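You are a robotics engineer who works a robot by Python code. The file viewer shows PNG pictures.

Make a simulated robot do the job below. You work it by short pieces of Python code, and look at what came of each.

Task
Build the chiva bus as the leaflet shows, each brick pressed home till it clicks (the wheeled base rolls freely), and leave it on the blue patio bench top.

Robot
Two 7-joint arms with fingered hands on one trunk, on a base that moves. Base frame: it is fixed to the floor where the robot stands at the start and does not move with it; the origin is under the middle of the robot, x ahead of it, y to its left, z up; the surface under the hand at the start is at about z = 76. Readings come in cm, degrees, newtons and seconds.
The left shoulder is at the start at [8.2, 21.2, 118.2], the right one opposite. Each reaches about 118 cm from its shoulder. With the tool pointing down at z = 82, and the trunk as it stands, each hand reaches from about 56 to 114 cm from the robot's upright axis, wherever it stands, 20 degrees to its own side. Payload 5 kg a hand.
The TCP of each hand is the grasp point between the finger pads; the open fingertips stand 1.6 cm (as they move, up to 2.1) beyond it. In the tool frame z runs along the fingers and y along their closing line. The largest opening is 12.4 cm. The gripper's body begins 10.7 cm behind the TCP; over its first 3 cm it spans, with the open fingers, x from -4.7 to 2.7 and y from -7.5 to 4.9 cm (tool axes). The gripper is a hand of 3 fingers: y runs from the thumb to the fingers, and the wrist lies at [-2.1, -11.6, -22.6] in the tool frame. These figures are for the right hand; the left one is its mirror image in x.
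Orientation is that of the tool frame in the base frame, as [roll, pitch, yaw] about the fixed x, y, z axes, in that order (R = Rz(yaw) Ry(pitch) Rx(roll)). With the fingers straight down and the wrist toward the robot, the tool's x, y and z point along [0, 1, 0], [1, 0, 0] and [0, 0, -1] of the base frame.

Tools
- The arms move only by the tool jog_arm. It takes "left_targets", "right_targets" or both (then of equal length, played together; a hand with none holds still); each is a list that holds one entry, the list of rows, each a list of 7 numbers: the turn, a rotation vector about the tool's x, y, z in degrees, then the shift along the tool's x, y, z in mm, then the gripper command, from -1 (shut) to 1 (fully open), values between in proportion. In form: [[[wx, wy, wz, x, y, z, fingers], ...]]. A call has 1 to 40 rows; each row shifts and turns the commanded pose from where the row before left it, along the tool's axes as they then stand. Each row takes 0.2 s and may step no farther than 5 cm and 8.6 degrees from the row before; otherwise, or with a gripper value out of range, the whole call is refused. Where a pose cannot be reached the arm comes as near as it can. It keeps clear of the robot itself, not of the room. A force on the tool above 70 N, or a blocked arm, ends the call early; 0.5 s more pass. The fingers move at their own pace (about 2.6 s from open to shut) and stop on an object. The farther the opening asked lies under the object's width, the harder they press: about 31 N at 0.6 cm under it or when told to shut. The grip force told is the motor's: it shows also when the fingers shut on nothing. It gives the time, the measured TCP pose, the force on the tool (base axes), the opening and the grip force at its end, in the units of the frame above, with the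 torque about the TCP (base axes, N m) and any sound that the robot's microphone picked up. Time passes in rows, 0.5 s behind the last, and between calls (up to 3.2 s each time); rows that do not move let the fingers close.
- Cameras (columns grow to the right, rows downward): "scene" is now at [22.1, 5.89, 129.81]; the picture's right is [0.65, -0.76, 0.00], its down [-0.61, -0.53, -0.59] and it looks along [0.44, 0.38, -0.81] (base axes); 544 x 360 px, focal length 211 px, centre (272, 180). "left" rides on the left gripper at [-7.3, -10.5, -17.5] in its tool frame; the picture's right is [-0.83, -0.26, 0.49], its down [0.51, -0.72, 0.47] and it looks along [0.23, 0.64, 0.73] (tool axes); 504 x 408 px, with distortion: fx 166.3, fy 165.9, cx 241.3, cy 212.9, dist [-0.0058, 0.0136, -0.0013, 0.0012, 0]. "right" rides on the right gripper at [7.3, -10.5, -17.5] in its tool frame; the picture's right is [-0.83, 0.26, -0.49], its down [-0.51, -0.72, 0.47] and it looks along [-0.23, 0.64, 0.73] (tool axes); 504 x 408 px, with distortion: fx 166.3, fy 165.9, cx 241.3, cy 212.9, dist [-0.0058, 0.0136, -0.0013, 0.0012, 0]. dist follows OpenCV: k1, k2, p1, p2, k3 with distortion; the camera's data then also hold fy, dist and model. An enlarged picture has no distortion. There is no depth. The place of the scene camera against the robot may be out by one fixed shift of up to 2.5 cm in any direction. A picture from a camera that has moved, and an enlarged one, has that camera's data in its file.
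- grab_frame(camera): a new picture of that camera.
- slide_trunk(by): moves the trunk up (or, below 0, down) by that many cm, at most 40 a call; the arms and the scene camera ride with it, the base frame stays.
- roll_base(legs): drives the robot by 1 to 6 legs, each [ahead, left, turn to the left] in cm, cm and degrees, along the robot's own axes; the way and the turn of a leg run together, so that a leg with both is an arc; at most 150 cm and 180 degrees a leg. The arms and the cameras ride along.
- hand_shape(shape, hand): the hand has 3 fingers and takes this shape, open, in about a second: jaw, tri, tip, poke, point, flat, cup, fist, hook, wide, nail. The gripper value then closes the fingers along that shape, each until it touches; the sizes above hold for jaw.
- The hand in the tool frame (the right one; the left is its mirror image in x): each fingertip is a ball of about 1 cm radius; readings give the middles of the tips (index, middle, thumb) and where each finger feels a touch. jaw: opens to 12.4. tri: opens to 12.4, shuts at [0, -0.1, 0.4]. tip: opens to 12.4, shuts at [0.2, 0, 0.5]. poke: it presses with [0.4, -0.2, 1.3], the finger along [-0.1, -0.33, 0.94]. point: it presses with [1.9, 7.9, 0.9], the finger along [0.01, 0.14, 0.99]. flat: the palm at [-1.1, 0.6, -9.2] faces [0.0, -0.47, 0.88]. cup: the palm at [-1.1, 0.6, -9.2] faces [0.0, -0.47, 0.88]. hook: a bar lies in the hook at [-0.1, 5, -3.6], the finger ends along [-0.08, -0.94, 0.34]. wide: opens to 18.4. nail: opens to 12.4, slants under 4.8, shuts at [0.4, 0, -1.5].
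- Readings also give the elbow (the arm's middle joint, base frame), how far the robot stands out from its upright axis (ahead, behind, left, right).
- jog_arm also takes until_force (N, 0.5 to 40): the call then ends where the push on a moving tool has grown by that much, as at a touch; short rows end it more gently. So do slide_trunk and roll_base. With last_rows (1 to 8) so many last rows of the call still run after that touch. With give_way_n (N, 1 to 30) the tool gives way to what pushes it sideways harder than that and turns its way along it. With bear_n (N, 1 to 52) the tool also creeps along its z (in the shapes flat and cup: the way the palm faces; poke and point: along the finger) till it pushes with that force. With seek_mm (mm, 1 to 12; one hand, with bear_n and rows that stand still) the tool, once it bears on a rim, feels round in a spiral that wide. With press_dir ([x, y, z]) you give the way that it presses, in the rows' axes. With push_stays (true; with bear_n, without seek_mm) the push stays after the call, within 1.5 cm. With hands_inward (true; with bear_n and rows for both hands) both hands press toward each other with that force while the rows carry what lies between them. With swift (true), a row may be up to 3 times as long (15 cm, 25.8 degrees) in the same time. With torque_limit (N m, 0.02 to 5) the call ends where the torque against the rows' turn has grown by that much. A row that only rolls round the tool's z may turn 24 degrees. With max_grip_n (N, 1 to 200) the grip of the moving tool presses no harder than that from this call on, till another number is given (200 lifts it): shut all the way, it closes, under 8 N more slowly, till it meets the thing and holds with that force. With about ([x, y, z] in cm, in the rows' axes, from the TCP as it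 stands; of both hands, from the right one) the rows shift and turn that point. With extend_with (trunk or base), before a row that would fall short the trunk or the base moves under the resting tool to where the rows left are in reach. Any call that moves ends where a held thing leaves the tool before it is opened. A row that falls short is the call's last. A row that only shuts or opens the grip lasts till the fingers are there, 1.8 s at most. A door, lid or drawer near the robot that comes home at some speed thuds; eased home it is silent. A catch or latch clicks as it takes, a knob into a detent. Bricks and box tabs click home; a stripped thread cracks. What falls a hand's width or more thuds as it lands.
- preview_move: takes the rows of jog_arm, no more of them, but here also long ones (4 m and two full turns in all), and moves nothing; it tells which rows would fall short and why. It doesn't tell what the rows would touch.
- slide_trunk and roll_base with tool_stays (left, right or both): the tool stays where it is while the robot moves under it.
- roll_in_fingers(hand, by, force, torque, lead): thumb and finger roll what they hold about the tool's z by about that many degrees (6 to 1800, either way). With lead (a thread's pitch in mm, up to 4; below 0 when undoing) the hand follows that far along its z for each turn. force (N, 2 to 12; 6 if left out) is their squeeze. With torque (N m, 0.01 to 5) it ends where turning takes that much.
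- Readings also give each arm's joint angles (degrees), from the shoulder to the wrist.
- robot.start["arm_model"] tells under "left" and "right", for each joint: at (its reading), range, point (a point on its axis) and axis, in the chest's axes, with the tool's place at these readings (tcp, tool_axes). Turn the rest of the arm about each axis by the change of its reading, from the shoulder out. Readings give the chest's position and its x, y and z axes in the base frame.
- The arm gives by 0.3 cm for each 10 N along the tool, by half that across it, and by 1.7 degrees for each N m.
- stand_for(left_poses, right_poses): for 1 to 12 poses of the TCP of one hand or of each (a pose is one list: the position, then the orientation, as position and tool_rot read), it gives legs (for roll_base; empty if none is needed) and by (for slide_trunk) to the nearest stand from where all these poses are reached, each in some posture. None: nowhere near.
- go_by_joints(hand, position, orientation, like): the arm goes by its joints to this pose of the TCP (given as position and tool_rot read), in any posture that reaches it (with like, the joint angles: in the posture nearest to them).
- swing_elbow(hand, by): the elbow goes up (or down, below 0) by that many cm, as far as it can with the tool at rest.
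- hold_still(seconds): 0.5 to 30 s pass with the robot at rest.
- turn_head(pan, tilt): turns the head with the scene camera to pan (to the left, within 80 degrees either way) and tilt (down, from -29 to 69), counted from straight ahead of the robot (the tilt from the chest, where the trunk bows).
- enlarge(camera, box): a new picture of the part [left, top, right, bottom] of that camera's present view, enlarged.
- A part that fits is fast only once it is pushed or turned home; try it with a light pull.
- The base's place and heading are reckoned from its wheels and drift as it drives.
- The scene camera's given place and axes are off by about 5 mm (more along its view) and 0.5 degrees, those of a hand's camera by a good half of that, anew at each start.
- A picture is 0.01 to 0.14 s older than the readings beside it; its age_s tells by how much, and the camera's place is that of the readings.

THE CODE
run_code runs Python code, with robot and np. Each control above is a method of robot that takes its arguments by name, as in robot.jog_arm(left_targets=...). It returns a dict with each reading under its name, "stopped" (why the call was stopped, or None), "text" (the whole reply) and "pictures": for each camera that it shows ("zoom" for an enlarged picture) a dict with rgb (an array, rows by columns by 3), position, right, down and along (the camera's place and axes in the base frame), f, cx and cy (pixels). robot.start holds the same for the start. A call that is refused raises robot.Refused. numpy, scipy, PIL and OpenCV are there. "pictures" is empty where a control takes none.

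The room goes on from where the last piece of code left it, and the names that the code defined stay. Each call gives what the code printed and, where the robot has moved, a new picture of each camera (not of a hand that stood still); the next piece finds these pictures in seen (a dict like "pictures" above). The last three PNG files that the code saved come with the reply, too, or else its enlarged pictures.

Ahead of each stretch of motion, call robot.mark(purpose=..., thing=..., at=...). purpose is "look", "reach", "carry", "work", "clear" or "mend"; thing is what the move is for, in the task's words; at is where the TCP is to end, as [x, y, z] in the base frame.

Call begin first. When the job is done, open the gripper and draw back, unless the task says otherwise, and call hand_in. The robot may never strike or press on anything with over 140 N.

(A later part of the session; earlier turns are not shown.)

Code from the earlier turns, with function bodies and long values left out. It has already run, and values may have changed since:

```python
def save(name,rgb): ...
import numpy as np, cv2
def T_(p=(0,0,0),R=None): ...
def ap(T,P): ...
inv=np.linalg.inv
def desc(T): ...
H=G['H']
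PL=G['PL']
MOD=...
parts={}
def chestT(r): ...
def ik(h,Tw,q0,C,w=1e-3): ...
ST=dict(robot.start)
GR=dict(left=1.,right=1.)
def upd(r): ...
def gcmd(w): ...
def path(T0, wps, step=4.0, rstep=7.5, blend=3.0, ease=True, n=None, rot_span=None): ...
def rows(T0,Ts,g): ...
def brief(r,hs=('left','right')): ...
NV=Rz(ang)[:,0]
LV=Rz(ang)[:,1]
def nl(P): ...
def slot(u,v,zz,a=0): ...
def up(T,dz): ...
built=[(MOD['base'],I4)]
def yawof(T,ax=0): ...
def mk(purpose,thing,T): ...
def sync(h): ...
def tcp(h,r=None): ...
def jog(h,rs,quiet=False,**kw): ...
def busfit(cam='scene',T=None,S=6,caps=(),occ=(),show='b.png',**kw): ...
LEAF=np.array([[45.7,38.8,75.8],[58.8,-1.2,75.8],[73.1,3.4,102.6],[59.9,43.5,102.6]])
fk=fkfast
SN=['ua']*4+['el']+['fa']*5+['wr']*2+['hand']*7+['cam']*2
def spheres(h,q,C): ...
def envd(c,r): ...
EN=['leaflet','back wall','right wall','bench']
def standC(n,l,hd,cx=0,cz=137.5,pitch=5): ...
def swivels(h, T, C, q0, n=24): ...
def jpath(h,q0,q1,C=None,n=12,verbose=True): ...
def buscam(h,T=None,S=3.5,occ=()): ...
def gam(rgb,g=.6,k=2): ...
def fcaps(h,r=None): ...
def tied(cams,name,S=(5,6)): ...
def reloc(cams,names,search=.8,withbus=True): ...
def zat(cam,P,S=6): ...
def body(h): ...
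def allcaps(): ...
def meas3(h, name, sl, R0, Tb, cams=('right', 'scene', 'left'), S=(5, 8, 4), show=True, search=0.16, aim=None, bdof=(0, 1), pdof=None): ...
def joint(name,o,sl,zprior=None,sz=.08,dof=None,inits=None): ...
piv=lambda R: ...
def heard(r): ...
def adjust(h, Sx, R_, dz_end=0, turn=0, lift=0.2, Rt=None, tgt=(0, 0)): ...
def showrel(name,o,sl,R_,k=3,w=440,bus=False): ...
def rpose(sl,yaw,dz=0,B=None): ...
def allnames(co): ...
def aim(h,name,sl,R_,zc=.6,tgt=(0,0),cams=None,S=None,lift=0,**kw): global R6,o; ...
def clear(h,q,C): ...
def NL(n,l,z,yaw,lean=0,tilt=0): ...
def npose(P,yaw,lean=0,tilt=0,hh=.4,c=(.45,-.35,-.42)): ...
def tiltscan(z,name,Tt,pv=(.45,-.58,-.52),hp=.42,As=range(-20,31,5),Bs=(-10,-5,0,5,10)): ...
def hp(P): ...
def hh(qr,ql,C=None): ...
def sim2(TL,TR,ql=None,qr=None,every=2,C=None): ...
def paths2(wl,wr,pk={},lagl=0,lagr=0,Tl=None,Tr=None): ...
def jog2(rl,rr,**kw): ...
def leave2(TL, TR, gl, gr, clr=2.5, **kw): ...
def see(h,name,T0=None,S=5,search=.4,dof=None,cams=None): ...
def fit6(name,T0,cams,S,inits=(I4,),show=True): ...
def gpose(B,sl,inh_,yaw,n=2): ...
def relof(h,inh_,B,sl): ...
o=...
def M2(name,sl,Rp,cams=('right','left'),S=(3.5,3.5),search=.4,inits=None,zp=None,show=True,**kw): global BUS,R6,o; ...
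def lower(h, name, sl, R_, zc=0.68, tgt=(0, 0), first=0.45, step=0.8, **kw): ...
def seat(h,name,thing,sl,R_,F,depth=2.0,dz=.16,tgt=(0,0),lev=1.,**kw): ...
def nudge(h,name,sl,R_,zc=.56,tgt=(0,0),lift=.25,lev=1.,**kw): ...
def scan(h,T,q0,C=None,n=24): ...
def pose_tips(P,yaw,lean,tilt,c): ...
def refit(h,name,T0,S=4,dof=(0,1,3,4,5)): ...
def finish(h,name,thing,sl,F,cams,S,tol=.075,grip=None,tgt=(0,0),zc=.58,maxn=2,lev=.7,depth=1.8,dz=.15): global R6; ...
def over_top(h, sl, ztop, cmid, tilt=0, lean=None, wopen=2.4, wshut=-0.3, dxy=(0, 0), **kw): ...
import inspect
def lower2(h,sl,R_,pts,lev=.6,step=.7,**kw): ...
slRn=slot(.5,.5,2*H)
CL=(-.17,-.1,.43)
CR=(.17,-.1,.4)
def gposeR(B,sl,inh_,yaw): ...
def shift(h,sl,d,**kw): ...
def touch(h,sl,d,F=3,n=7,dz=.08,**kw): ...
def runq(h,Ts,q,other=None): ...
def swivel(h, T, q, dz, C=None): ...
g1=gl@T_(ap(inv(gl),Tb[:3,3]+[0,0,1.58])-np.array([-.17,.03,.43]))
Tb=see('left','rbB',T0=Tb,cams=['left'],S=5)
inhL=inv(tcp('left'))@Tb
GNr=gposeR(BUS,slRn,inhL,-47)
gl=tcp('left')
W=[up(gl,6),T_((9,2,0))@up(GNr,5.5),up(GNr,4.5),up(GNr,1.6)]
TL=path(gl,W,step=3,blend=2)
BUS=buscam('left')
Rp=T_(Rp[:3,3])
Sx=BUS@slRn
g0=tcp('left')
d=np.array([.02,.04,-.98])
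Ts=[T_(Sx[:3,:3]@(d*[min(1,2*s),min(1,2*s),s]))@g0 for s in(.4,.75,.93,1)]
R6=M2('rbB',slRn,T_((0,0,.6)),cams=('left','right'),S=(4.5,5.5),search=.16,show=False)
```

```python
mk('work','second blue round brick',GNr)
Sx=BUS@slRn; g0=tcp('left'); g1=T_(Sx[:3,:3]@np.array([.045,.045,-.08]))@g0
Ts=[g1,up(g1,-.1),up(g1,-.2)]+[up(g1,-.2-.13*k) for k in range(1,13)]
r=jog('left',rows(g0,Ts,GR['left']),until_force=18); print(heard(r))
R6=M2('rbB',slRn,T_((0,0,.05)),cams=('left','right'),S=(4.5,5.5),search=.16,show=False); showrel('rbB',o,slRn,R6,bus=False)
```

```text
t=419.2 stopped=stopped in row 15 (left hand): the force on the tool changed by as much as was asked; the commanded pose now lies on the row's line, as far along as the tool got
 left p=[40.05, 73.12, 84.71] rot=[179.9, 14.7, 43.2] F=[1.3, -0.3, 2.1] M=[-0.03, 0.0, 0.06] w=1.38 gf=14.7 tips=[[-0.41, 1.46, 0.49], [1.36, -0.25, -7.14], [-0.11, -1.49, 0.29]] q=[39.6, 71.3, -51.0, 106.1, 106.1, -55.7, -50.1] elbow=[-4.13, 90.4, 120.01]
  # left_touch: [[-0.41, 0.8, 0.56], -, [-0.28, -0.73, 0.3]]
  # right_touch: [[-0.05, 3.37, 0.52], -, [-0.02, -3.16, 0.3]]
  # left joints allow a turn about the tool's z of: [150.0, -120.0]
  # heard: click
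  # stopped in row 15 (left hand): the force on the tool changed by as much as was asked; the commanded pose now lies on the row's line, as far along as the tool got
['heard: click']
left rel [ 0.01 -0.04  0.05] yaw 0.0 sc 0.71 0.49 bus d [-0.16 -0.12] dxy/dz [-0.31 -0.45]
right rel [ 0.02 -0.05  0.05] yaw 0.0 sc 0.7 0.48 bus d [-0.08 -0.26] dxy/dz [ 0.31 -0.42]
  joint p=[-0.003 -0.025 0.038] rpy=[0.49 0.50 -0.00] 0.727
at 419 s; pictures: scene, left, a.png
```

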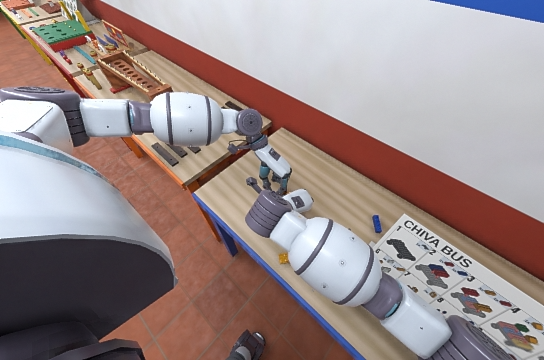

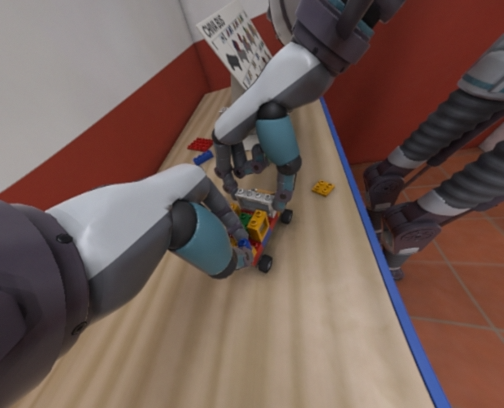

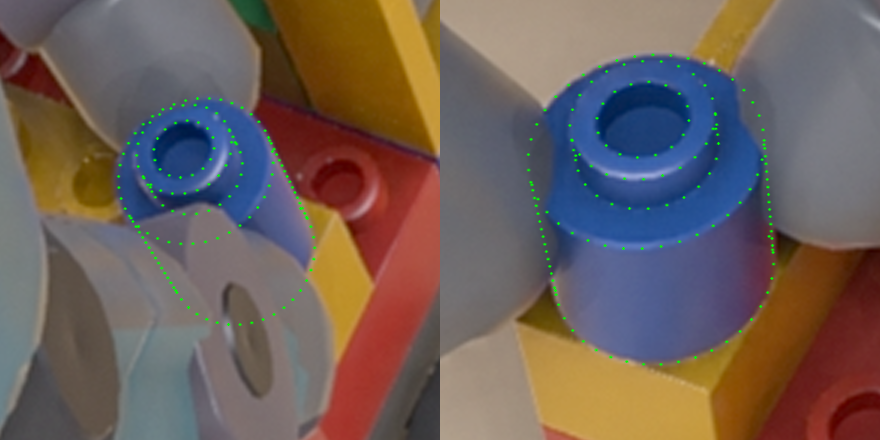

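```python
built.append((MOD[parts['rbB'][0]],slRn))
print('NV',NV,'LV',LV)
for k in['roof','b14','greenA','yp','brown','white']: print(k,np.round(nl(parts[k][1][:3,3]),1),round(yawof(parts[k][1]),1),MOD[parts[k][0]])
print('bus',np.round(nl(BUS[:3,3]),1),'base',np.round(nl(np.array([8.86,24.97,0])),1)); print(EN,SN)
zr=zat('right',BUS[:3,3]+[0,2,0],3.5); zl=zat('left',BUS[:3,3]+[-3,0,-1],3.5)
BRr=buscam('right',BUS); BLl=buscam('left',BUS)
def proj(p,P):
    d=np.array(P)-p['position']; zc=d@p['along']; return np.array([p['cx']+p['f']*(d@p['right'])/zc,p['cy']+p['f']*(d@p['down'])/zc])
import cv2
ims=[]
for z,B in((zr,BRr),(zl,BLl)):
    im=np.ascontiguousarray(gam(z['rgb'],.7,2))
    for u in np.arange(0,8.01,.5):
        x=proj(z,(B@slot(u,-.9,-1.6))[:3,3])*2; cv2.circle(im,(int(x[0]),int(x[1])),3 if u%1==0 else 1,(0,255,0),-1)
    ims.append(im)
save('a.png',ims[0]); save('b.png',ims[1])
```

```text
NV [0.93483043 0.35509445 0.        ] LV [-0.35509445  0.93483043  0.        ]
roof [85.9 10.2] -6.7 {'nx': 6, 'ny': 4, 'h': 0.64, 'kind': 'box'}
b14 [82.1 20. ] -32.5 {'nx': 1, 'ny': 4, 'h': 1.92, 'kind': 'box'}
greenA [62.5 25.7] -82.3 {'nx': 2, 'ny': 2, 'h': 1.92, 'kind': 'box'}
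yp [50.1 37.5] -108.3 {'nx': 2, 'ny': 2, 'h': 0.64, 'kind': 'box'}
brown [ 52.4 -31.9] 172.8 {'nx': 2, 'ny': 2, 'h': 1.92, 'kind': 'box'}
white [ 80.4 -10.6] 179.3 {'nx': 2, 'ny': 2, 'h': 1.92, 'kind': 'box'}
bus [63.  47.9] base [17.1 20.2]
['leaflet', 'back wall', 'right wall', 'bench'] ['ua', 'ua', 'ua', 'ua', 'el', 'fa', 'fa', 'fa', 'fa', 'fa', 'wr', 'wr', 'hand', 'hand', 'hand', 'hand', 'hand', 'hand', 'hand', 'cam', 'cam']
bus right p=[41.954 67.027 79.174] rpy=[0.00 0.00 -91.59] 0.55
bus left p=[41.882 67.163 79.174] rpy=[0.00 0.00 -91.65] 0.52
at 419 s; pictures: a.png, b.png
```

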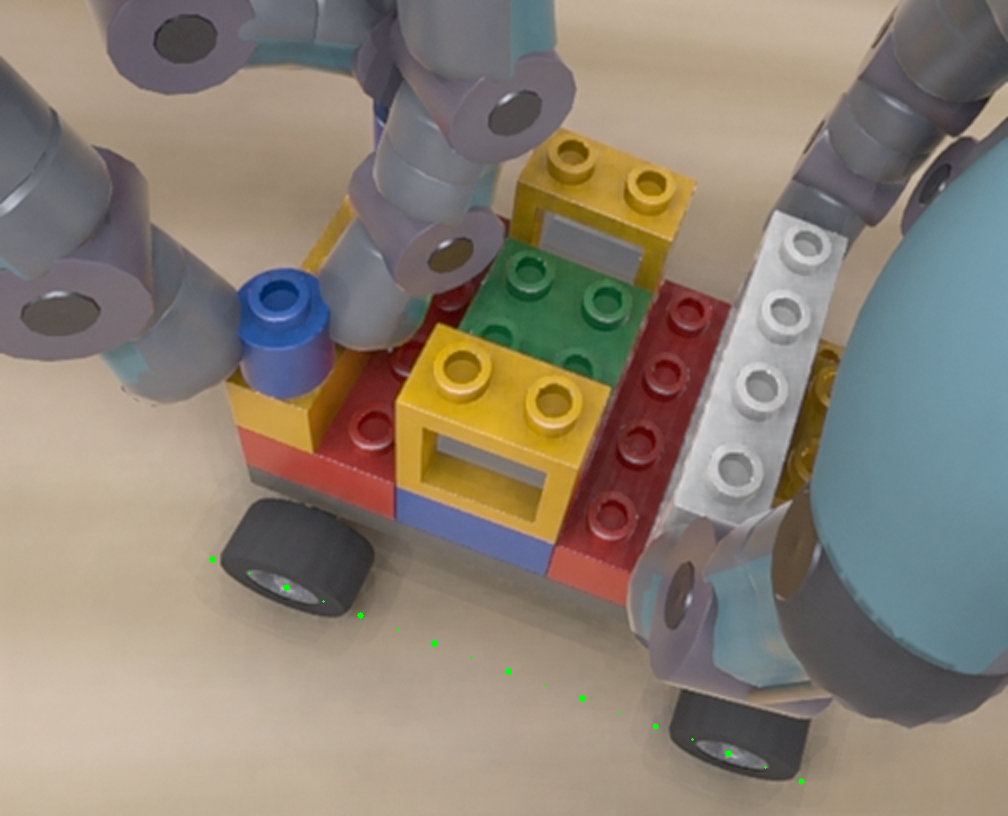

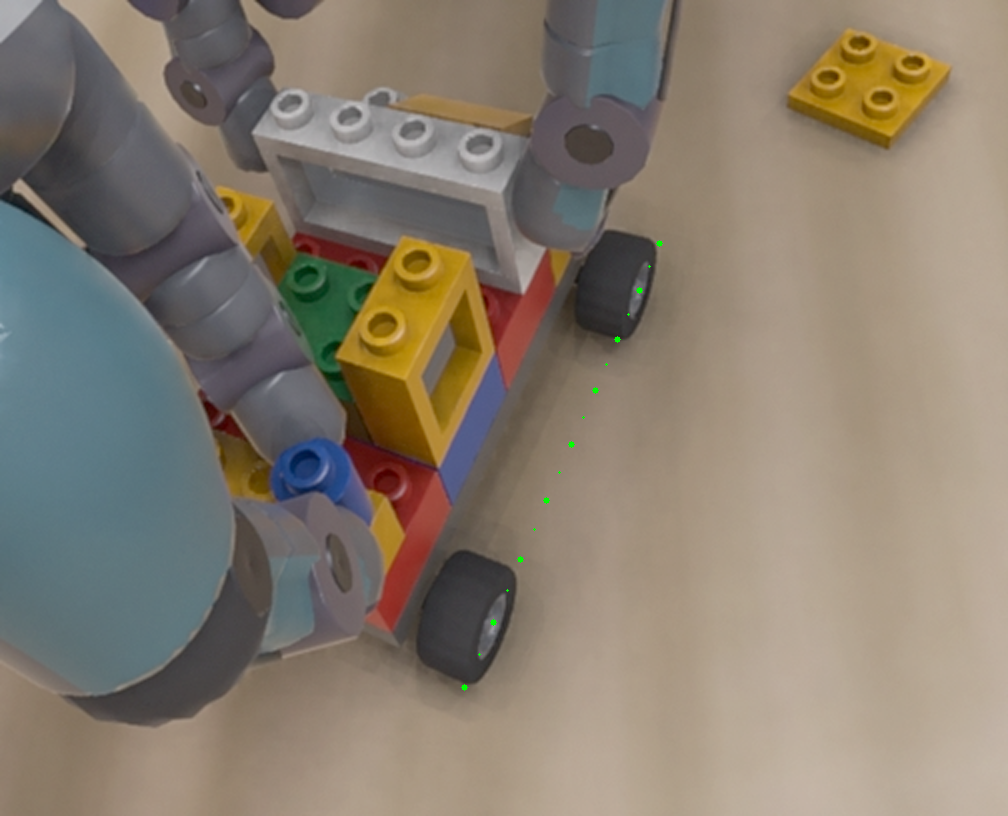

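```python
C=chestT(ST); print(desc(C)); print(desc(standC(17.1,20.2,1.3,cx=.8,cz=135.7,pitch=13.4)))
Pwh=parts['white'][1][:3,3]+[0,0,1.7]
def postures(h,T,C,n=14,seed=0):
    rg=np.array(robot.start['arm_model'][h]['range'],float); rs=np.random.RandomState(seed); out=[]
    base=np.array([60,35,-55,70,85,-55,-40.]) if h=='left' else np.array([60,30,-60,80,70,-60,0.])
    for k in range(n):
        q0=np.clip(base+rs.randn(7)*[25,20,45,20,45,25,50],rg[:,0]+3,rg[:,1]-3)
        q,e,_=ik(h,T,q0,C)
        if e<.05: out.append((clear(h,q,C),np.round(q).tolist()))
    return sorted(out,reverse=True)
import time; t0=time.time()
for lean in(-10,0,10,20,30):
    T=pose_tips(Pwh,-90.7,lean,0,CL); p=postures('left',T,C,10); print(lean,p[:2])
print(time.time()-t0)
```

```text
p=[9.580 25.280 135.590] rpy=[0.00 13.35 22.17]
p=[9.612 24.974 135.700] rpy=[-0.00 13.40 1.30]
-10 [((-1.0, 'leaflet/fa'), [76.0, -15.0, -86.0, 31.0, 107.0, -69.0, -74.0]), ((-1.3, 'leaflet/fa'), [74.0, -15.0, -81.0, 31.0, 101.0, -70.0, -74.0])]
0 [((-2.7, 'leaflet/fa'), [75.0, -7.0, -89.0, 49.0, 101.0, -57.0, -69.0]), ((-3.3, 'leaflet/fa'), [73.0, -7.0, -84.0, 49.0, 95.0, -60.0, -68.0])]
10 [((-4.8, 'leaflet/fa'), [75.0, -2.0, -90.0, 61.0, 93.0, -48.0, -65.0]), ((-5.5, 'leaflet/fa'), [72.0, -2.0, -86.0, 61.0, 88.0, -50.0, -65.0])]
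20 [((-6.1, 'leaflet/fa'), [42.0, -13.0, -38.0, 69.0, 40.0, -72.0, -82.0]), ((-6.7, 'leaflet/fa'), [45.0, -9.0, -44.0, 69.0, 45.0, -69.0, -78.0])]
30 [((-5.4, 'leaflet/fa'), [36.0, -13.0, -35.0, 76.0, 35.0, -67.0, -89.0]), ((-5.6, 'leaflet/fa'), [48.0, -1.0, -57.0, 76.0, 50.0, -54.0, -73.0])]
12.778578042984009
at 419 s; pictures: none, as the robot has not moved
```

```python
def bestsw(h,T,C,q0,n=24):
    out=[]
    for q in swivels(h,T,C,np.array(q0,float),n):
        _,_,Tt,pts=spheres(h,q,C)
        if np.linalg.norm(Tt[:3,3]-T[:3,3])<.1: out.append((clear(h,q,C),np.round(q).astype(int).tolist()))
    return sorted(out,reverse=True)
t0=time.time()
for st in[(22,20,20),(22,20,0),(22,30,0),(22,35,-15),(22,42,-15),(22,20,-20),(22,28,-30)]:
    Cq=standC(*st,cx=.8,cz=135.7,pitch=13.4); res=[]
    for lean in(-15,-5,5,15):
        T=pose_tips(Pwh,-90.7,lean,0,CL); p=bestsw('left',T,Cq,[75,0,-80,50,95,-60,-70],12)
        if p: res.append((p[0][0],lean,p[0][1]))
    print(st,sorted(res,reverse=True)[:2])
print(time.time()-t0)
```

```text
(22, 20, 20) [((4.1, 'leaflet/fa'), -5, [95, -9, -130, 58, 154, -39, -79]), ((3.6, 'leaflet/fa'), 5, [99, -8, -133, 68, 153, -25, -82])]
(22, 20, 0) [((6.9, 'back wall/wr'), -5, [100, 14, -132, 74, 154, -28, -75]), ((6.0, 'leaflet/cam'), 5, [103, 14, -136, 82, 151, -14, -76])]
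(22, 30, 0) [((6.0, 'leaflet/fa'), -5, [96, 3, -129, 60, 154, -33, -72]), ((5.3, 'leaflet/fa'), 5, [100, 4, -134, 69, 153, -18, -73])]
(22, 35, -15) [((6.7, 'back wall/wr'), -5, [97, 17, -128, 65, 151, -28, -67]), ((6.0, 'leaflet/cam'), 5, [102, 16, -136, 74, 153, -13, -69])]
(22, 42, -15) [((5.8, 'leaflet/fa'), -5, [94, 8, -126, 51, 154, -34, -68]), ((5.2, 'leaflet/fa'), 5, [98, 9, -133, 62, 152, -19, -66])]
(22, 20, -20) [((6.1, 'back wall/wr'), -5, [73, 47, -88, 88, 99, -41, -42]), ((6.0, 'leaflet/cam'), 5, [107, 36, -142, 95, 144, -5, -69])]
(22, 28, -30) [((6.0, 'leaflet/cam'), 5, [107, 40, -143, 93, 135, -3, -55]), ((5.8, 'leaflet/fa'), -5, [57, 48, -64, 86, 87, -48, -37])]
50.31074666976929
at 419 s; pictures: none, as the robot has not moved
```

```python
t0=time.time()
for tag,Cq in(('here',C),('t-8',standC(17.1,20.2,14,cx=.8,cz=135.7,pitch=13.4)),('t-15',standC(17.1,20.2,7,cx=.8,cz=135.7,pitch=13.4))):
  for lean in(-5,3,12):
    T=pose_tips(Pwh,-90.7,lean,0,CL); q,e,_=ik('left',T,np.array([97,-9,-130,60,153,-35,-80.]),Cq)
    p=bestsw('left',T,Cq,q,18); print(tag,lean,round(e,2),p[:3])
print(time.time()-t0)
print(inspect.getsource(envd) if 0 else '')
c,r_,T,pts=spheres('left',q,C); print(dict(zip(range(21),zip(SN,np.round(r_,1)))))
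```

```text
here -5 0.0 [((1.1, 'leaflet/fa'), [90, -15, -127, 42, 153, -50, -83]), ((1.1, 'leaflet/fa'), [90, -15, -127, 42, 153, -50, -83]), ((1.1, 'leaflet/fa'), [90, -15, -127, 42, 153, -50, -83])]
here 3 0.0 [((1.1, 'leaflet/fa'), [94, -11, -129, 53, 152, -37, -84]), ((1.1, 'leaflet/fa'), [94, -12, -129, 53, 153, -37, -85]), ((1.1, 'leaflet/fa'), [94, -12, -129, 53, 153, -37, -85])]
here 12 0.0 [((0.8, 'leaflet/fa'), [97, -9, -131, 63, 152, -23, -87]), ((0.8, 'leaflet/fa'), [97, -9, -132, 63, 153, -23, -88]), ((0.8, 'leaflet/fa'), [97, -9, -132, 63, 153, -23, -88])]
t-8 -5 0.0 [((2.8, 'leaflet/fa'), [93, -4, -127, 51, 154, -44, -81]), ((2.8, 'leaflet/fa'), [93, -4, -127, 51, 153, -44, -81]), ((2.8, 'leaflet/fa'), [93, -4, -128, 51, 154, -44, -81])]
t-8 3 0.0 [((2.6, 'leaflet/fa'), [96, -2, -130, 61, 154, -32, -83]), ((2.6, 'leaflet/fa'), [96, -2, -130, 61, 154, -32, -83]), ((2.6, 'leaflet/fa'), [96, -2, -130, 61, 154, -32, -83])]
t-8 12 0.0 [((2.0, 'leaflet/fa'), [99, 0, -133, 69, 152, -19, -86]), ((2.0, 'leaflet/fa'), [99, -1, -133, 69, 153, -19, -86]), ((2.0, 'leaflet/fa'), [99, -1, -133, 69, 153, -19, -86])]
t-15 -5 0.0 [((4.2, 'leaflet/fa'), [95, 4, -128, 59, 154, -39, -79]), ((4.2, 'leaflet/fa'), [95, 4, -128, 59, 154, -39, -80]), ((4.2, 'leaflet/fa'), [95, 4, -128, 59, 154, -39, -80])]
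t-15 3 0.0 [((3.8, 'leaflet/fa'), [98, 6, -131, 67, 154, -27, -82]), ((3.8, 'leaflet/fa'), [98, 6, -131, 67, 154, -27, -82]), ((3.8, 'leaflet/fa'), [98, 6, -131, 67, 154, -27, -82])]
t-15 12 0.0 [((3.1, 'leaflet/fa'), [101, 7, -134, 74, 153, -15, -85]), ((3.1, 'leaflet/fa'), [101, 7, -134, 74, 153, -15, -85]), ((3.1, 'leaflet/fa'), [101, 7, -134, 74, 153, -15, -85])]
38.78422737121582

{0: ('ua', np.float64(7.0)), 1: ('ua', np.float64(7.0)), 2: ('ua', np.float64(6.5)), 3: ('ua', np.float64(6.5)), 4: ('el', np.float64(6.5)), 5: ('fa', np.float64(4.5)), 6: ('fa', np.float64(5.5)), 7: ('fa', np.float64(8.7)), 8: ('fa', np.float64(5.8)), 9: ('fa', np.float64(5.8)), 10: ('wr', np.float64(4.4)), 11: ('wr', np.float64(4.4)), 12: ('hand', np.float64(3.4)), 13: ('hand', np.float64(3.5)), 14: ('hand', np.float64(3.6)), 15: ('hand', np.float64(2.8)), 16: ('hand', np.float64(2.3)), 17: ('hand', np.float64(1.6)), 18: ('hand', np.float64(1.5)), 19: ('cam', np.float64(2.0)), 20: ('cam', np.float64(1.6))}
at 419 s; pictures: none, as the robot has not moved
```

```python
C=chestT(ST); gl=tcp('left'); gr=tcp('right'); ql=np.array(ST['left_joint angles']); qr=np.array(ST['right_joint angles'])
Troof=parts['roof'][1]; Tbr=parts['brown'][1]
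GRo=pose_tips(Troof[:3,3]+[0,0,1.2],yawof(Troof)-90,12,0,(-.02,-.05,.47))
for yb,ln in((-7.25,12),(82.75,12)):
    GBr=pose_tips(Tbr[:3,3]+[0,0,1.72],yb,ln,0,CR)
    WR=[up(gr,5),NL(52,25,97,(yb-1)/2*.5,14),NL(47,-8,101,(yb-1)*.7,13),up(GBr,14),up(GBr,3)]
    TR=path(gr,WR); print(yb,len(TR),runq('right',TR,qr))
WL=[up(gl,4.5),T_((8,0,0))@up(gl,6),up(GRo,9),up(GRo,3)]
TL=path(gl,WL); print(len(TL),runq('left',TL,ql))
```

```text
Traceback (most recent call last):
  File "code221", line 7, in <module>
    TR=path(gr,WR); print(yb,len(TR),runq('right',TR,qr))
                                     ~~~~^^^^^^^^^^^^^^^
  File "code209", line 5, in runq
    q,e,_=ik(h,T,q,C); em=max(em,e); c=[clear(h,q,C),(hh(other,q,C) if h=='left' else hh(q,other,C)) if other is not None else (99,'')]; w=[min(a,b) for a,b in zip(w,c)]
                                        ~~~~~^^^^^^^
  File "code137", line 3, in clear
    c,r,T,pts=spheres(h,q,C); d=envd(c,r).copy()
                                ~~~~^^^^^
ValueError: operands could not be broadcast together with shapes (21,) (5,4,4)
at 419 s; pictures: none, as the robot has not moved
```

```python
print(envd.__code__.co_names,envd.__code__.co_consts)
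import dis; print([ (i.opname,i.argrepr) for i in dis.get_instructions(envd) if i.opname.startswith(('LOAD','BINARY'))])
```

```text
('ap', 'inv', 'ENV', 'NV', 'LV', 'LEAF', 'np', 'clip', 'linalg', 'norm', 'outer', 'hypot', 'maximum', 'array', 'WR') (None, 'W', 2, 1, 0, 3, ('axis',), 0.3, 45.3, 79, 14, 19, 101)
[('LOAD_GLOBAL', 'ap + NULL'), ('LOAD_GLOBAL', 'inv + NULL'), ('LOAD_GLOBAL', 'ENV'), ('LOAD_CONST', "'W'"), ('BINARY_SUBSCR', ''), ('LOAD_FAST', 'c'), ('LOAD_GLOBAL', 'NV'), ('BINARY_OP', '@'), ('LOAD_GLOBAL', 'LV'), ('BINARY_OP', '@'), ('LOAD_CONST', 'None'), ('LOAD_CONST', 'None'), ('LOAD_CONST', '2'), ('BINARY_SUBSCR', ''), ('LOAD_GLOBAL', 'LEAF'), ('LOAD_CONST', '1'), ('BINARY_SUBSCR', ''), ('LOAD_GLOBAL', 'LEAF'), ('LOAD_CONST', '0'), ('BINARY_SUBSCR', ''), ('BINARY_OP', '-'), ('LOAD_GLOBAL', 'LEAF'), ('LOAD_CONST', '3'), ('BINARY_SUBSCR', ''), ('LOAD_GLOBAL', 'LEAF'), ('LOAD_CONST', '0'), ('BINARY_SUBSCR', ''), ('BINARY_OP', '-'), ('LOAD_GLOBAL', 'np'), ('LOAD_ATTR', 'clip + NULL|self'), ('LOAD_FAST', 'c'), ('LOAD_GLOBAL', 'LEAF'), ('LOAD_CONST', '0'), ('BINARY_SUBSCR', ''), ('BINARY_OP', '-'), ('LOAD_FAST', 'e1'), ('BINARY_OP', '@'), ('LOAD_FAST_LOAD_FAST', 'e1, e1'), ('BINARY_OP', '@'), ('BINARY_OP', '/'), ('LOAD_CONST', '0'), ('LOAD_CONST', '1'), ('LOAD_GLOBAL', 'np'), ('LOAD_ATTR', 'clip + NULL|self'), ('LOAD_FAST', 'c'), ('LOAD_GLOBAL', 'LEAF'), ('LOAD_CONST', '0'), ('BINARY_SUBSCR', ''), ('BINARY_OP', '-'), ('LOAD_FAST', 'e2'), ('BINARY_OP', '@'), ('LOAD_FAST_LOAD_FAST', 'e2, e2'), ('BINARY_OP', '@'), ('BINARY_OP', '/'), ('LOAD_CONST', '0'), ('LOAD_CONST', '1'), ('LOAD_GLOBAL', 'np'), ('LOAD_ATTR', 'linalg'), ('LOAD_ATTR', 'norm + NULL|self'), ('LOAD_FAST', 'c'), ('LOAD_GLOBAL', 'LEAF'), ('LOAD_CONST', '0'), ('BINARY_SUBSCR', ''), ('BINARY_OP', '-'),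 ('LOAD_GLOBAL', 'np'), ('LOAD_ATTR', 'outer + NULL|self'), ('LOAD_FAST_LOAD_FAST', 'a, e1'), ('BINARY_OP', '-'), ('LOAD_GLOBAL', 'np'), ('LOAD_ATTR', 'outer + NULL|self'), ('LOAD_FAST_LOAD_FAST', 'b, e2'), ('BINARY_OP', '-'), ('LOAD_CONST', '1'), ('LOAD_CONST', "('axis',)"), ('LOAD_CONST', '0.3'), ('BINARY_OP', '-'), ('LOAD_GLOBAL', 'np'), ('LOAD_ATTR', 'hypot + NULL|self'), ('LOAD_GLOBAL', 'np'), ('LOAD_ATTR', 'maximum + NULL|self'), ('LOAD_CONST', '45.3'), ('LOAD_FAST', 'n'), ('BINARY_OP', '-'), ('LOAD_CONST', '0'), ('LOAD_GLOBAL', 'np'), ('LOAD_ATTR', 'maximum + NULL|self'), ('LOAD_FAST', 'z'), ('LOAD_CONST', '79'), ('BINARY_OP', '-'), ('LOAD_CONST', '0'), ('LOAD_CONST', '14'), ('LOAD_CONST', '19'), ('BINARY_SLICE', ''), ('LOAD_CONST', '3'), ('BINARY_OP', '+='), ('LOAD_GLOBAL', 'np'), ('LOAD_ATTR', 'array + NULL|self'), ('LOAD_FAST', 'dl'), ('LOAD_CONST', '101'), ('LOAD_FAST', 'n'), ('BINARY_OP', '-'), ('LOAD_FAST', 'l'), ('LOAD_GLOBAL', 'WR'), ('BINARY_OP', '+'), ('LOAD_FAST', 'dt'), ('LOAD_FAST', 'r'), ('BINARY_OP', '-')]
at 419 s; pictures: none, as the robot has not moved
```

```python
WR=56.0
print(np.round([nl(p) for p in LEAF],1),np.round(np.array(LEAF)[:,2],1))
for yb,ln in((-7.25,12),(82.75,12)):
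    GBr=pose_tips(Tbr[:3,3]+[0,0,1.72],yb,ln,0,CR)
    wr_=[up(gr,5),NL(52,25,97,(yb-1)/2*.5,14),NL(47,-8,101,(yb-1)*.7,13),up(GBr,14),up(GBr,3)]
    TR=path(gr,wr_); print(yb,len(TR),runq('right',TR,qr))
wl_=[up(gl,4.5),T_((8,0,0))@up(gl,6),up(GRo,9),up(GRo,3)]
TL=path(gl,wl_); print(len(TL),runq('left',TL,ql))
```

```text
[[ 56.5  20. ]
 [ 54.5 -22. ]
 [ 69.5 -22.8]
 [ 71.4  19.4]] [ 75.8  75.8 102.6 102.6]
-7.25 27 (array([ 111.78766909,  110.69592775, -145.99162779,  124.79377701,
          6.48006496,  -33.23693616,   97.20945033]), 14.58, [(1.8, 'right wall/el'), (99, '')])
82.75 27 (array([ 104.01639051,   94.03046117, -133.60284685,  101.07375436,
        134.22395968,  -44.08401424,  -84.84681799]), 8.75, [(0.6, 'right wall/fa'), (99, '')])
18 (array([ 64.73631013,  15.48111474, -65.87919818,  71.17836104,
        85.14199973, -67.39269235, -82.13572401]), 0.0, [(6.2, 'leaflet/fa'), (99, '')])
at 419 s; pictures: none, as the robot has not moved
```

```python
for yb in(-7.25,82.75):
  for ln in(0,12):
    GBr=pose_tips(Tbr[:3,3]+[0,0,1.72],yb,ln,0,CR); q,e,_=ik('right',GBr,np.array([30,30,-30,110,30,-70,0.]),C)
    print(yb,ln,round(e,2),np.round(q)); print('   ',bestsw('right',GBr,C,q,12)[:4])
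```

```text
-7.25 0 0.0 [-18.  14.  33. 125.  20. -66.  13.]
    [((9.6, 'leaflet/hand'), [21, -20, 68, 125, 10, -82, -42]), ((9.6, 'leaflet/hand'), [17, -18, 65, 125, 11, -81, -38]), ((9.6, 'leaflet/hand'), [14, -16, 62, 125, 12, -80, -34]), ((9.6, 'leaflet/hand'), [10, -14, 58, 125, 14, -79, -30])]
-7.25 12 0.0 [-19.  14.  38. 122.  36. -62.  10.]
    [((10.3, 'leaflet/hand'), [27, -17, 78, 122, 18, -91, -44]), ((10.3, 'leaflet/hand'), [21, -15, 72, 122, 21, -89, -38]), ((10.3, 'leaflet/hand'), [15, -13, 67, 122, 24, -86, -32]), ((10.3, 'leaflet/hand'), [9, -10, 61, 122, 27, -83, -25])]
82.75 0 0.0 [-13.  34.  32. 105.  77. -86. -76.]
    [((5.6, 'leaflet/hand'), [2, 17, 44, 105, 61, -108, -84]), ((5.6, 'leaflet/hand'), [2, 17, 44, 105, 60, -108, -84]), ((5.6, 'leaflet/hand'), [2, 17, 44, 105, 60, -108, -84]), ((5.6, 'leaflet/hand'), [2, 17, 44, 105, 60, -108, -84])]
82.75 12 0.0 [ -7.  37.  28.  98.  81. -95. -70.]
    [((4.6, 'right wall/wr'), [0, 28, 35, 98, 70, -106, -73]), ((4.6, 'right wall/wr'), [0, 27, 36, 98, 70, -107, -73]), ((4.6, 'right wall/wr'), [0, 27, 36, 98, 69, -107, -73]), ((4.6, 'right wall/wr'), [0, 27, 36, 98, 69, -107, -74])]
at 419 s; pictures: none, as the robot has not moved
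```

```python
GBr=pose_tips(Tbr[:3,3]+[0,0,1.72],-7.25,12,0,CR)
g1=NL(56,33,97,8,14); TR=path(gr,[up(gr,5),g1]); q1,e,w=runq('right',TR,qr); print(np.round(q1),e,w)
for hz in(10,16):
    q2,e,_=ik('right',up(GBr,hz),np.array([-19,14,38,122,36,-62,10.]),C); print(hz,np.round(q2),e)
    jpath('right',q1,q2,C,n=10)
print(np.round([nl(ap(C,fk('right',q2)[1])[3])]),ap(C,fk('right',q2)[1])[3])
```

```text
[  83.   17. -102.  137.   28. -109.  134.] 0.0 [(5.4, 'leaflet/el'), (99, '')]
10 [-19.  19.  43. 131.  39. -73.  16.] 5.2083378624594347e-05
    [40.6 50.7 97. ] 10.1 leaflet/el
    [ 37.6  55.1 100.6] 5.8 leaflet/el
    [ 38.4  57.4 104.3] 6.5 leaflet/el
    [ 42.6  57.2 106.7] 9.1 leaflet/el
    [ 49.   53.9 106.6] 9.0 bench/el
    [ 55.9  47.1 103.8] 2.0 leaflet/hand
    [61.6 36.6 98.9] -0.7 leaflet/hand
    [64.6 22.8 93.4] -2.1 leaflet/hand
    [64.2  6.4 89.1] -0.8 leaflet/hand
    [ 60.4 -11.5  88. ] 12.5 leaflet/hand
16 [-18.  22.  47. 135.  43. -80.  20.] 9.588898176879238e-05
    [40.6 50.7 97. ] 10.1 leaflet/el
    [ 37.9  54.6 100.9] 5.9 leaflet/el
    [ 39.1  56.4 104.7] 6.6 leaflet/el
    [ 43.4  55.5 107.1] 9.2 leaflet/el
    [ 49.6  51.5 107.2] 8.5 leaflet/hand
    [ 56.1  44.2 104.9] 2.5 leaflet/hand
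    [ 61.3  33.7 100.9] 0.1 leaflet/hand
    [64.  20.3 96.6] -1.3 leaflet/hand
    [63.6  4.8 93.8] 0.5 leaflet/hand
    [ 60.4 -11.5  94. ] 14.1 leaflet/hand
[[  0. -22.]] [  8.01243349 -20.49044471  97.05655785]
at 419 s; pictures: none, as the robot has not moved
```

```python
Tg=parts['greenA'][1]
GG=pose_tips(Tg[:3,3]+[0,0,1.8],yawof(Tg)+90,4,0,CR); print(desc(GG))
TL=path(gl,wl_[:-1]+[GRo]); qs=[]; q=ql.copy()
for T in TL: q,e,_=ik('left',T,q,C); qs.append(q)
print('left end',np.round(q),np.round(nl(ap(C,fk('left',q)[1])[3])),ap(C,fk('left',q)[1])[3][2])
for tag,wp in(('green',[up(gr,5),up(GG,10),GG]),('park1',[up(gr,5),NL(52,22,92,10,8)]),('park2',[up(gr,5),NL(50,26,88,15,8)]),('park3',[up(gr,5),NL(52,14,95,25,8)])):
    TR=path(gr,wp); q2,e,w=runq('right',TR,qr); print(tag,np.round(q2),e,w[0],np.round(nl(ap(C,fk('right',q2)[1])[3])),min(hh(q2,x,C) for x in qs))
```

```text
p=[49.481 46.009 78.158] rpy=[180.00 -4.00 97.68]
left end [ 63.  14. -66.  68.  85. -66. -85.] [56. 51.] 106.00857481254947
green [  68.   27. -104.  120.   12.  -95.  117.] 0.0 (1.1, 'leaflet/hand') [ 56. -19.] (9.1, 'cam/fa')
park1 [  92.   23. -122.  144.   25. -103.  142.] 0.56 (5.8, 'leaflet/el') [ 65. -16.] (11.2, 'cam/ua')
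park2 [  73.   25. -111.  140.   12. -107.  124.] 0.0 (6.1, 'leaflet/el') [ 59. -17.] (10.5, 'cam/ua')
park3 [ 113.   31. -140.  144.   22.  -72.  133.] 6.34 (4.3, 'leaflet/hand') [ 63. -23.] (13.8, 'hand/fa')
at 419 s; pictures: none, as the robot has not moved
```

```python
slG=slot(1,3,3*H+PL); slB=slot(1,1,3*H+PL); slRoof=slot(3,2,3*H)
for ln in(-8,-14,-20):
    GG=pose_tips(Tg[:3,3]+[0,0,1.8],yawof(Tg)+90,ln,0,CR)
    TR=path(gr,[up(gr,5),T_(LV*2)@up(GG,9),GG]); q2,e,w=runq('right',TR,qr); print(ln,np.round(q2),e,w[0],np.round(nl(ap(C,fk('right',q2)[1])[3])),round(ap(C,fk('right',q2)[1])[3][2]),min(hh(q2,x,C) for x in qs))
    Gp=pose_tips((BUS@slG)[:3,3]+[0,0,1.8],88.6,ln,0,CR)
    T2=path(GG,[T_(LV*3)@up(GG,8),up(Gp,5),Gp]); q3,e,w=runq('right',T2,q2); print('     ',np.round(q3),e,w[0],np.round(nl(ap(C,fk('right',q3)[1])[3])))
```

```text
-8 [  82.   17. -116.  116.   29.  -99.  123.] 0.0 (3.2, 'leaflet/hand') [ 63. -11.] 116 (7.3, 'cam/fa')
      [ 102.   -0. -120.  102.   39.  -43.   62.] 0.0 (3.7, 'leaflet/hand') [68.  3.]
-14 [  87.   11. -122.  113.   38. -100.  125.] 0.0 (4.1, 'leaflet/hand') [66. -6.] 120 (5.5, 'wr/fa')
      [ 105.   -4. -124.  103.   35.  -46.   69.] 0.0 (4.6, 'leaflet/hand') [68.  6.]
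-20 [  91.    6. -125.  110.   46.  -99.  126.] 0.0 (5.0, 'leaflet/el') [67. -2.] 123 (3.5, 'wr/fa')
      [ 108.   -8. -127.  104.   32.  -50.   73.] 0.0 (5.5, 'leaflet/hand') [67. 10.]
at 419 s; pictures: none, as the robot has not moved
```

```python
for ln,wp in((5,[NL(58,32,107,35,14),NL(64,8,112,65,14),NL(60,-22,109,80,8)]),(5,[NL(58,32,104,40,14),NL(60,8,108,70,14),NL(56,-22,104,83,8)])):
    GBr=pose_tips(Tbr[:3,3]+[0,0,1.8],82.75,ln,0,CR)
    wr_=[up(gr,5)]+wp+[up(GBr,16),up(GBr,3)]
    TR=path(gr,wr_); q=qr.copy(); print(len(TR))
    for i,T in enumerate(TR):
        q,e,_=ik('right',T,q,C)
        if i%3==0 or i==len(TR)-1: el=ap(C,fk('right',q)[1])[3]; print(i,np.round(nl(T[:3,3])),round(T[2,3]),round(e,1),np.round(q),clear('right',q,C),np.round(nl(el)),round(el[2]))
```

```text
31
0 [62. 45.] 86 0.0 [  56.    6.  -87.  111.    3. -107.  116.] (7.1, 'leaflet/el') [53. -1.] 100
3 [60. 40.] 96 0.0 [  68.   14.  -88.  127.   17. -106.  111.] (5.3, 'leaflet/el') [59. -8.] 108
6 [58. 33.] 105 0.0 [ 78.  26. -83. 140.  33. -97.  98.] (9.4, 'leaflet/el') [ 61. -18.] 117
9 [60. 23.] 109 0.2 [ 89.  48. -84. 144.  49. -72.  79.] (11.4, 'leaflet/hand') [ 55. -33.] 127
12 [63. 12.] 111 0.0 [ 92.  67. -81. 140.  73. -55.  43.] (6.6, 'right wall/el') [ 43. -43.] 131
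15 [63.  0.] 111 0.0 [ 91.  81. -80. 135.  94. -51.   9.] (2.2, 'right wall/el') [ 32. -47.] 133
18 [ 61. -11.] 110 0.0 [ 89.  93. -81. 130. 109. -53. -20.] (0.7, 'right wall/el') [ 23. -49.] 135
21 [ 60. -22.] 108 0.0 [ 89. 101. -84. 122. 119. -58. -45.] (0.8, 'right wall/el') [ 16. -49.] 137
24 [ 55. -28.] 99 0.0 [ 86. 105. -94. 118. 122. -52. -64.] (1.3, 'right wall/el') [ 13. -48.] 138
27 [ 53. -32.] 89 0.0 [  84.  102. -106.  111.  127.  -43.  -79.] (1.0, 'right wall/el') [ 15. -48.] 137
30 [ 53. -32.] 81 0.0 [  82.   96. -113.  105.  134.  -36.  -89.] (0.6, 'right wall/el') [ 20. -49.] 134
29
0 [62. 45.] 86 0.0 [  56.    6.  -87.  111.    3. -107.  116.] (7.1, 'leaflet/el') [53. -1.] 100
3 [60. 40.] 95 0.0 [  67.   15.  -88.  127.   16. -104.  108.] (5.5, 'leaflet/el') [59. -9.] 107
6 [58. 33.] 103 0.0 [ 75.  29. -82. 140.  31. -91.  90.] (9.1, 'leaflet/el') [ 59. -20.] 115
9 [59. 22.] 106 0.3 [ 85.  51. -85. 144.  48. -66.  71.] (9.9, 'leaflet/hand') [ 52. -35.] 125
12 [60. 10.] 108 0.0 [ 90.  71. -86. 141.  75. -49.  31.] (5.0, 'right wall/el') [ 40. -44.] 131
15 [59. -2.] 107 0.0 [ 89.  86. -86. 138.  95. -47.  -3.] (1.3, 'right wall/el') [ 28. -48.] 134
18 [ 57. -14.] 105 0.0 [ 88.  98. -88. 131. 111. -50. -33.] (0.7, 'right wall/el') [ 19. -49.] 136
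21 [ 55. -24.] 102 0.0 [ 88. 104. -93. 122. 120. -53. -56.] (1.2, 'right wall/el') [ 14. -48.] 137
24 [ 53. -32.] 93 0.0 [  87.  105. -104.  114.  125.  -48.  -75.] (1.3, 'right wall/el') [ 12. -48.] 137
27 [ 53. -32.] 82 0.0 [  84.   97. -114.  106.  132.  -37.  -87.] (0.7, 'right wall/el') [ 18. -49.] 135
28 [ 53. -32.] 81 0.0 [  84.   96. -115.  105.  134.  -36.  -89.] (0.7, 'right wall/el') [ 19. -49.] 134
at 419 s; pictures: none, as the robot has not moved
```

```python
def trace(h,Ts,q,every=3):
    w=(99,'')
    for i,T in enumerate(Ts):
        q,e,_=ik(h,T,q,C); w=min(w,clear(h,q,C))
        if i%every==0 or i==len(Ts)-1: el=ap(C,fk(h,q)[1])[3]; print(' ',i,np.round(nl(T[:3,3])),round(T[2,3]),round(e,1),np.round(q),clear(h,q,C),np.round(nl(el)),round(el[2]))
    print('  worst',w); return q
gm=NL(61,18,105,62,12)
TR1=path(gr,[up(gr,5),NL(60,33,100,35,14),gm]); q1=trace('right',TR1,qr,4)
for dz in(-14,-22):
    qs_,e=swivel('right',gm,q1,dz,C); print('swing',dz,np.round(qs_),round(e,2))
    TR2=path(gm,[NL(58,-4,106,78,10),NL(56,-22,103,83,6),up(GBr,16),up(GBr,3)]); q2=trace('right',TR2,qs_,4)
```

```text
0 [62. 45.] 86 0.0 [  56.    6.  -87.  111.    3. -107.  116.] (7.1, 'leaflet/el') [53. -1.] 100
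  4 [61. 38.] 96 0.0 [ 68.  20. -87. 130.  18. -99. 103.] (6.1, 'leaflet/el') [ 59. -13.] 109
  8 [60. 25.] 103 0.0 [ 77.  44. -82. 141.  39. -73.  74.] (8.9, 'leaflet/hand') [ 54. -30.] 119
  11 [61. 18.] 105 0.0 [ 81.  57. -80. 141.  56. -60.  51.] (7.8, 'leaflet/hand') [ 49. -38.] 125
  worst (5.7, 'leaflet/el')
swing -14 [ 53.  48. -49. 141.  56. -76.  39.] 0.0
  0 [61. 16.] 105 0.0 [ 52.  52. -48. 141.  58. -74.  36.] (8.1, 'leaflet/hand') [ 43. -36.] 112
  4 [59.  1.] 106 0.0 [ 44.  79. -40. 139.  86. -54.   4.] (2.3, 'right wall/el') [ 30. -47.] 127
  8 [ 57. -14.] 104 0.0 [ 43. 101. -49. 131. 116. -41. -40.] (1.2, 'right wall/el') [ 20. -48.] 142
  12 [ 54. -27.] 98 0.0 [ 48. 107. -67. 120. 133. -41. -74.] (1.8, 'right wall/el') [ 16. -48.] 145
  16 [ 53. -32.] 85 0.0 [ 47.  99. -79. 108. 139. -35. -91.] (0.8, 'right wall/el') [ 20. -49.] 139
  18 [ 53. -32.] 81 0.0 [ 46.  95. -81. 105. 141. -33. -94.] (0.7, 'right wall/el') [ 22. -49.] 136
  worst (0.7, 'right wall/el')
swing -22 [ 42.  39. -35. 141.  53. -87.  32.] 0.0
  0 [61. 16.] 105 0.0 [ 40.  42. -33. 141.  56. -86.  29.] (8.1, 'leaflet/hand') [ 41. -31.] 104
  4 [59.  1.] 106 0.0 [ 22.  64. -11. 139.  82. -72.   2.] (6.1, 'right wall/el') [ 28. -43.] 114
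  8 [ 57. -14.] 104 0.0 [ -7.  60.  25. 131.  94. -81. -28.] (6.2, 'right wall/el') [ 17. -43.] 113
  12 [ 54. -27.] 98 0.0 [-17.  52.  38. 120.  95. -88. -51.] (7.5, 'right wall/fa') [ 10. -40.] 110
  16 [ 53. -32.] 85 0.0 [-18.  46.  32. 108.  89. -84. -67.] (5.7, 'right wall/wr') [  7. -37.] 106
  18 [ 53. -32.] 81 0.0 [-17.  45.  29. 105.  87. -82. -70.] (5.7, 'right wall/wr') [  7. -36.] 105
  worst (4.7, 'right wall/el')
at 419 s; pictures: none, as the robot has not moved
```

```python
lm=NL(74,43,92,-65,-2)
TL,TR=paths2([up(gl,5.0),lm],[up(gr,5),NL(60,33,100,35,14),gm],pk=dict(step=3.6))
print(len(TL)); _=sim2(TL,TR,every=3)
print(np.round([(inv(BUS)@T)[:3,3] for T in TL],1)[:8]); print(np.round([(inv(BUS)@T)[:3,3] for T in TR],1)[:6])
```

```text
13
0 [40. 73. 86.] [42. 64. 86.] e 0.0 0.0 [(17.8, 'bench/hand'), (7.2, 'leaflet/el'), (5.4, 'hand/hand')]
3 [41. 73. 90.] [43. 60. 93.] e 0.0 0.0 [(22.0, 'bench/hand'), (5.6, 'leaflet/el'), (8.9, 'hand/hand')]
6 [46. 70. 91.] [44. 53. 99.] e 0.0 0.0 [(23.0, 'bench/hand'), (8.2, 'leaflet/el'), (12.4, 'hand/hand')]
9 [51. 68. 91.] [ 48.  44. 103.] e 0.0 0.0 [(21.3, 'leaflet/hand'), (8.5, 'leaflet/hand'), (17.4, 'hand/hand')]
12 [54. 66. 92.] [ 51.  38. 105.] e 0.0 0.0 [(18.9, 'leaflet/hand'), (7.8, 'leaflet/hand'), (21.1, 'hand/hand')]
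worst [(17.8, 'bench/hand'), (5.6, 'leaflet/el'), (5.4, 'hand/hand')] [ 55.  56. -53. 105.  94. -68. -52.] [ 82.  57. -81. 141.  56. -60.  52.]
[[-5.9 -2.   6.4]
 [-5.9 -2.   8.2]
 [-5.8 -1.7  9.7]
 [-5.4 -0.8 10.6]
 [-4.7  0.7 11. ]
 [-4.   2.3 11.2]
 [-3.3  4.  11.5]
 [-2.5  5.6 11.8]]
[[ 2.8  0.1  6.7]
 [ 3.2  0.2  9.7]
 [ 5.1  0.6 12.1]
 [ 7.4  1.2 14.1]
 [ 9.7  1.7 16.2]
 [12.1  2.2 18.3]]
at 419 s; pictures: none, as the robot has not moved
```

```python
mk('reach','red roof plate and brown brick',GRo)
r=leave2(TL,TR,(gcmd(2.3),gcmd(7.8)),(gcmd(7.5),gcmd(4.8)),clr=3.5)
r=upd(robot.swing_elbow(hand='right',by=-27)); sync('right'); brief(r,('right',))
C=chestT(ST); print(clear('right',ST['right_joint angles'],C),clear('left',ST['left_joint angles'],C))
BUS=busfit(); print(desc(BUS))
Troof=see('scene','roof',cams=['left','scene'],S=5)
```

```text
t=423.4 stopped=None
 left p=[53.76, 66.31, 91.9] rot=[179.9, 2.2, 24.6] F=[0.5, 0.5, -0.8] M=[0.01, -0.01, 0.02] w=7.91 gf=0.2 tips=[[0.0, 4.81, 0.51], [1.32, -0.51, -5.69], [-0.02, -5.1, 0.4]] q=[54.1, 55.2, -51.5, 104.7, 94.1, -69.2, -52.0] elbow=[8.68, 88.66, 114.53]
 right p=[50.6, 38.79, 105.01] rot=[179.8, -12.0, 152.0] F=[-0.1, 0.3, -0.3] M=[0.0, 0.03, 0.0] w=4.64 gf=0.1 tips=[[0.15, 3.22, 0.55], [-1.34, -0.48, -5.62], [-0.01, -3.52, 0.45]] q=[75.2, 55.7, -74.1, 140.7, 55.7, -62.6, 49.7] elbow=[58.34, -18.31, 122.1]
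  # left joints allow a turn about the tool's z of: [150.0, -190.0]
  # right joints allow a turn about the tool's z of: [110.0, -230.0]
t=426.1 stopped=None
 right p=[50.61, 38.74, 104.96] rot=[179.7, -12.1, 151.9] F=[0.7, 0.8, -0.3] M=[-0.01, 0.02, 0.01] w=4.64 gf=0.1 tips=[[0.15, 3.22, 0.55], [-1.34, -0.48, -5.62], [-0.01, -3.52, 0.45]] q=[33.6, 27.1, -24.5, 140.9, 48.7, -98.5, 22.7] elbow=[43.95, -5.64, 95.9]
(7.8, 'leaflet/hand') (18.8, 'leaflet/hand')
Traceback (most recent call last):
  File "code231", line 5, in <module>
    BUS=busfit(); print(desc(BUS))
  File "code34", line 20, in busfit
    z=zat(cam,T[:3,3]+[0,0,2],S); T,sc=bussearch(z,T,caps,occ,**kw)
  File "code113", line 6, in zat
    return zoom_at(cam,P,S,f)
  File "code12", line 154, in zoom_at
    u,v=proj(c(b) if c else b,P)[0]; w=Ww/S; h=Hh/S
    ^^^
TypeError: cannot unpack non-iterable numpy.float64 object
at 426 s; pictures: scene, right, left
```

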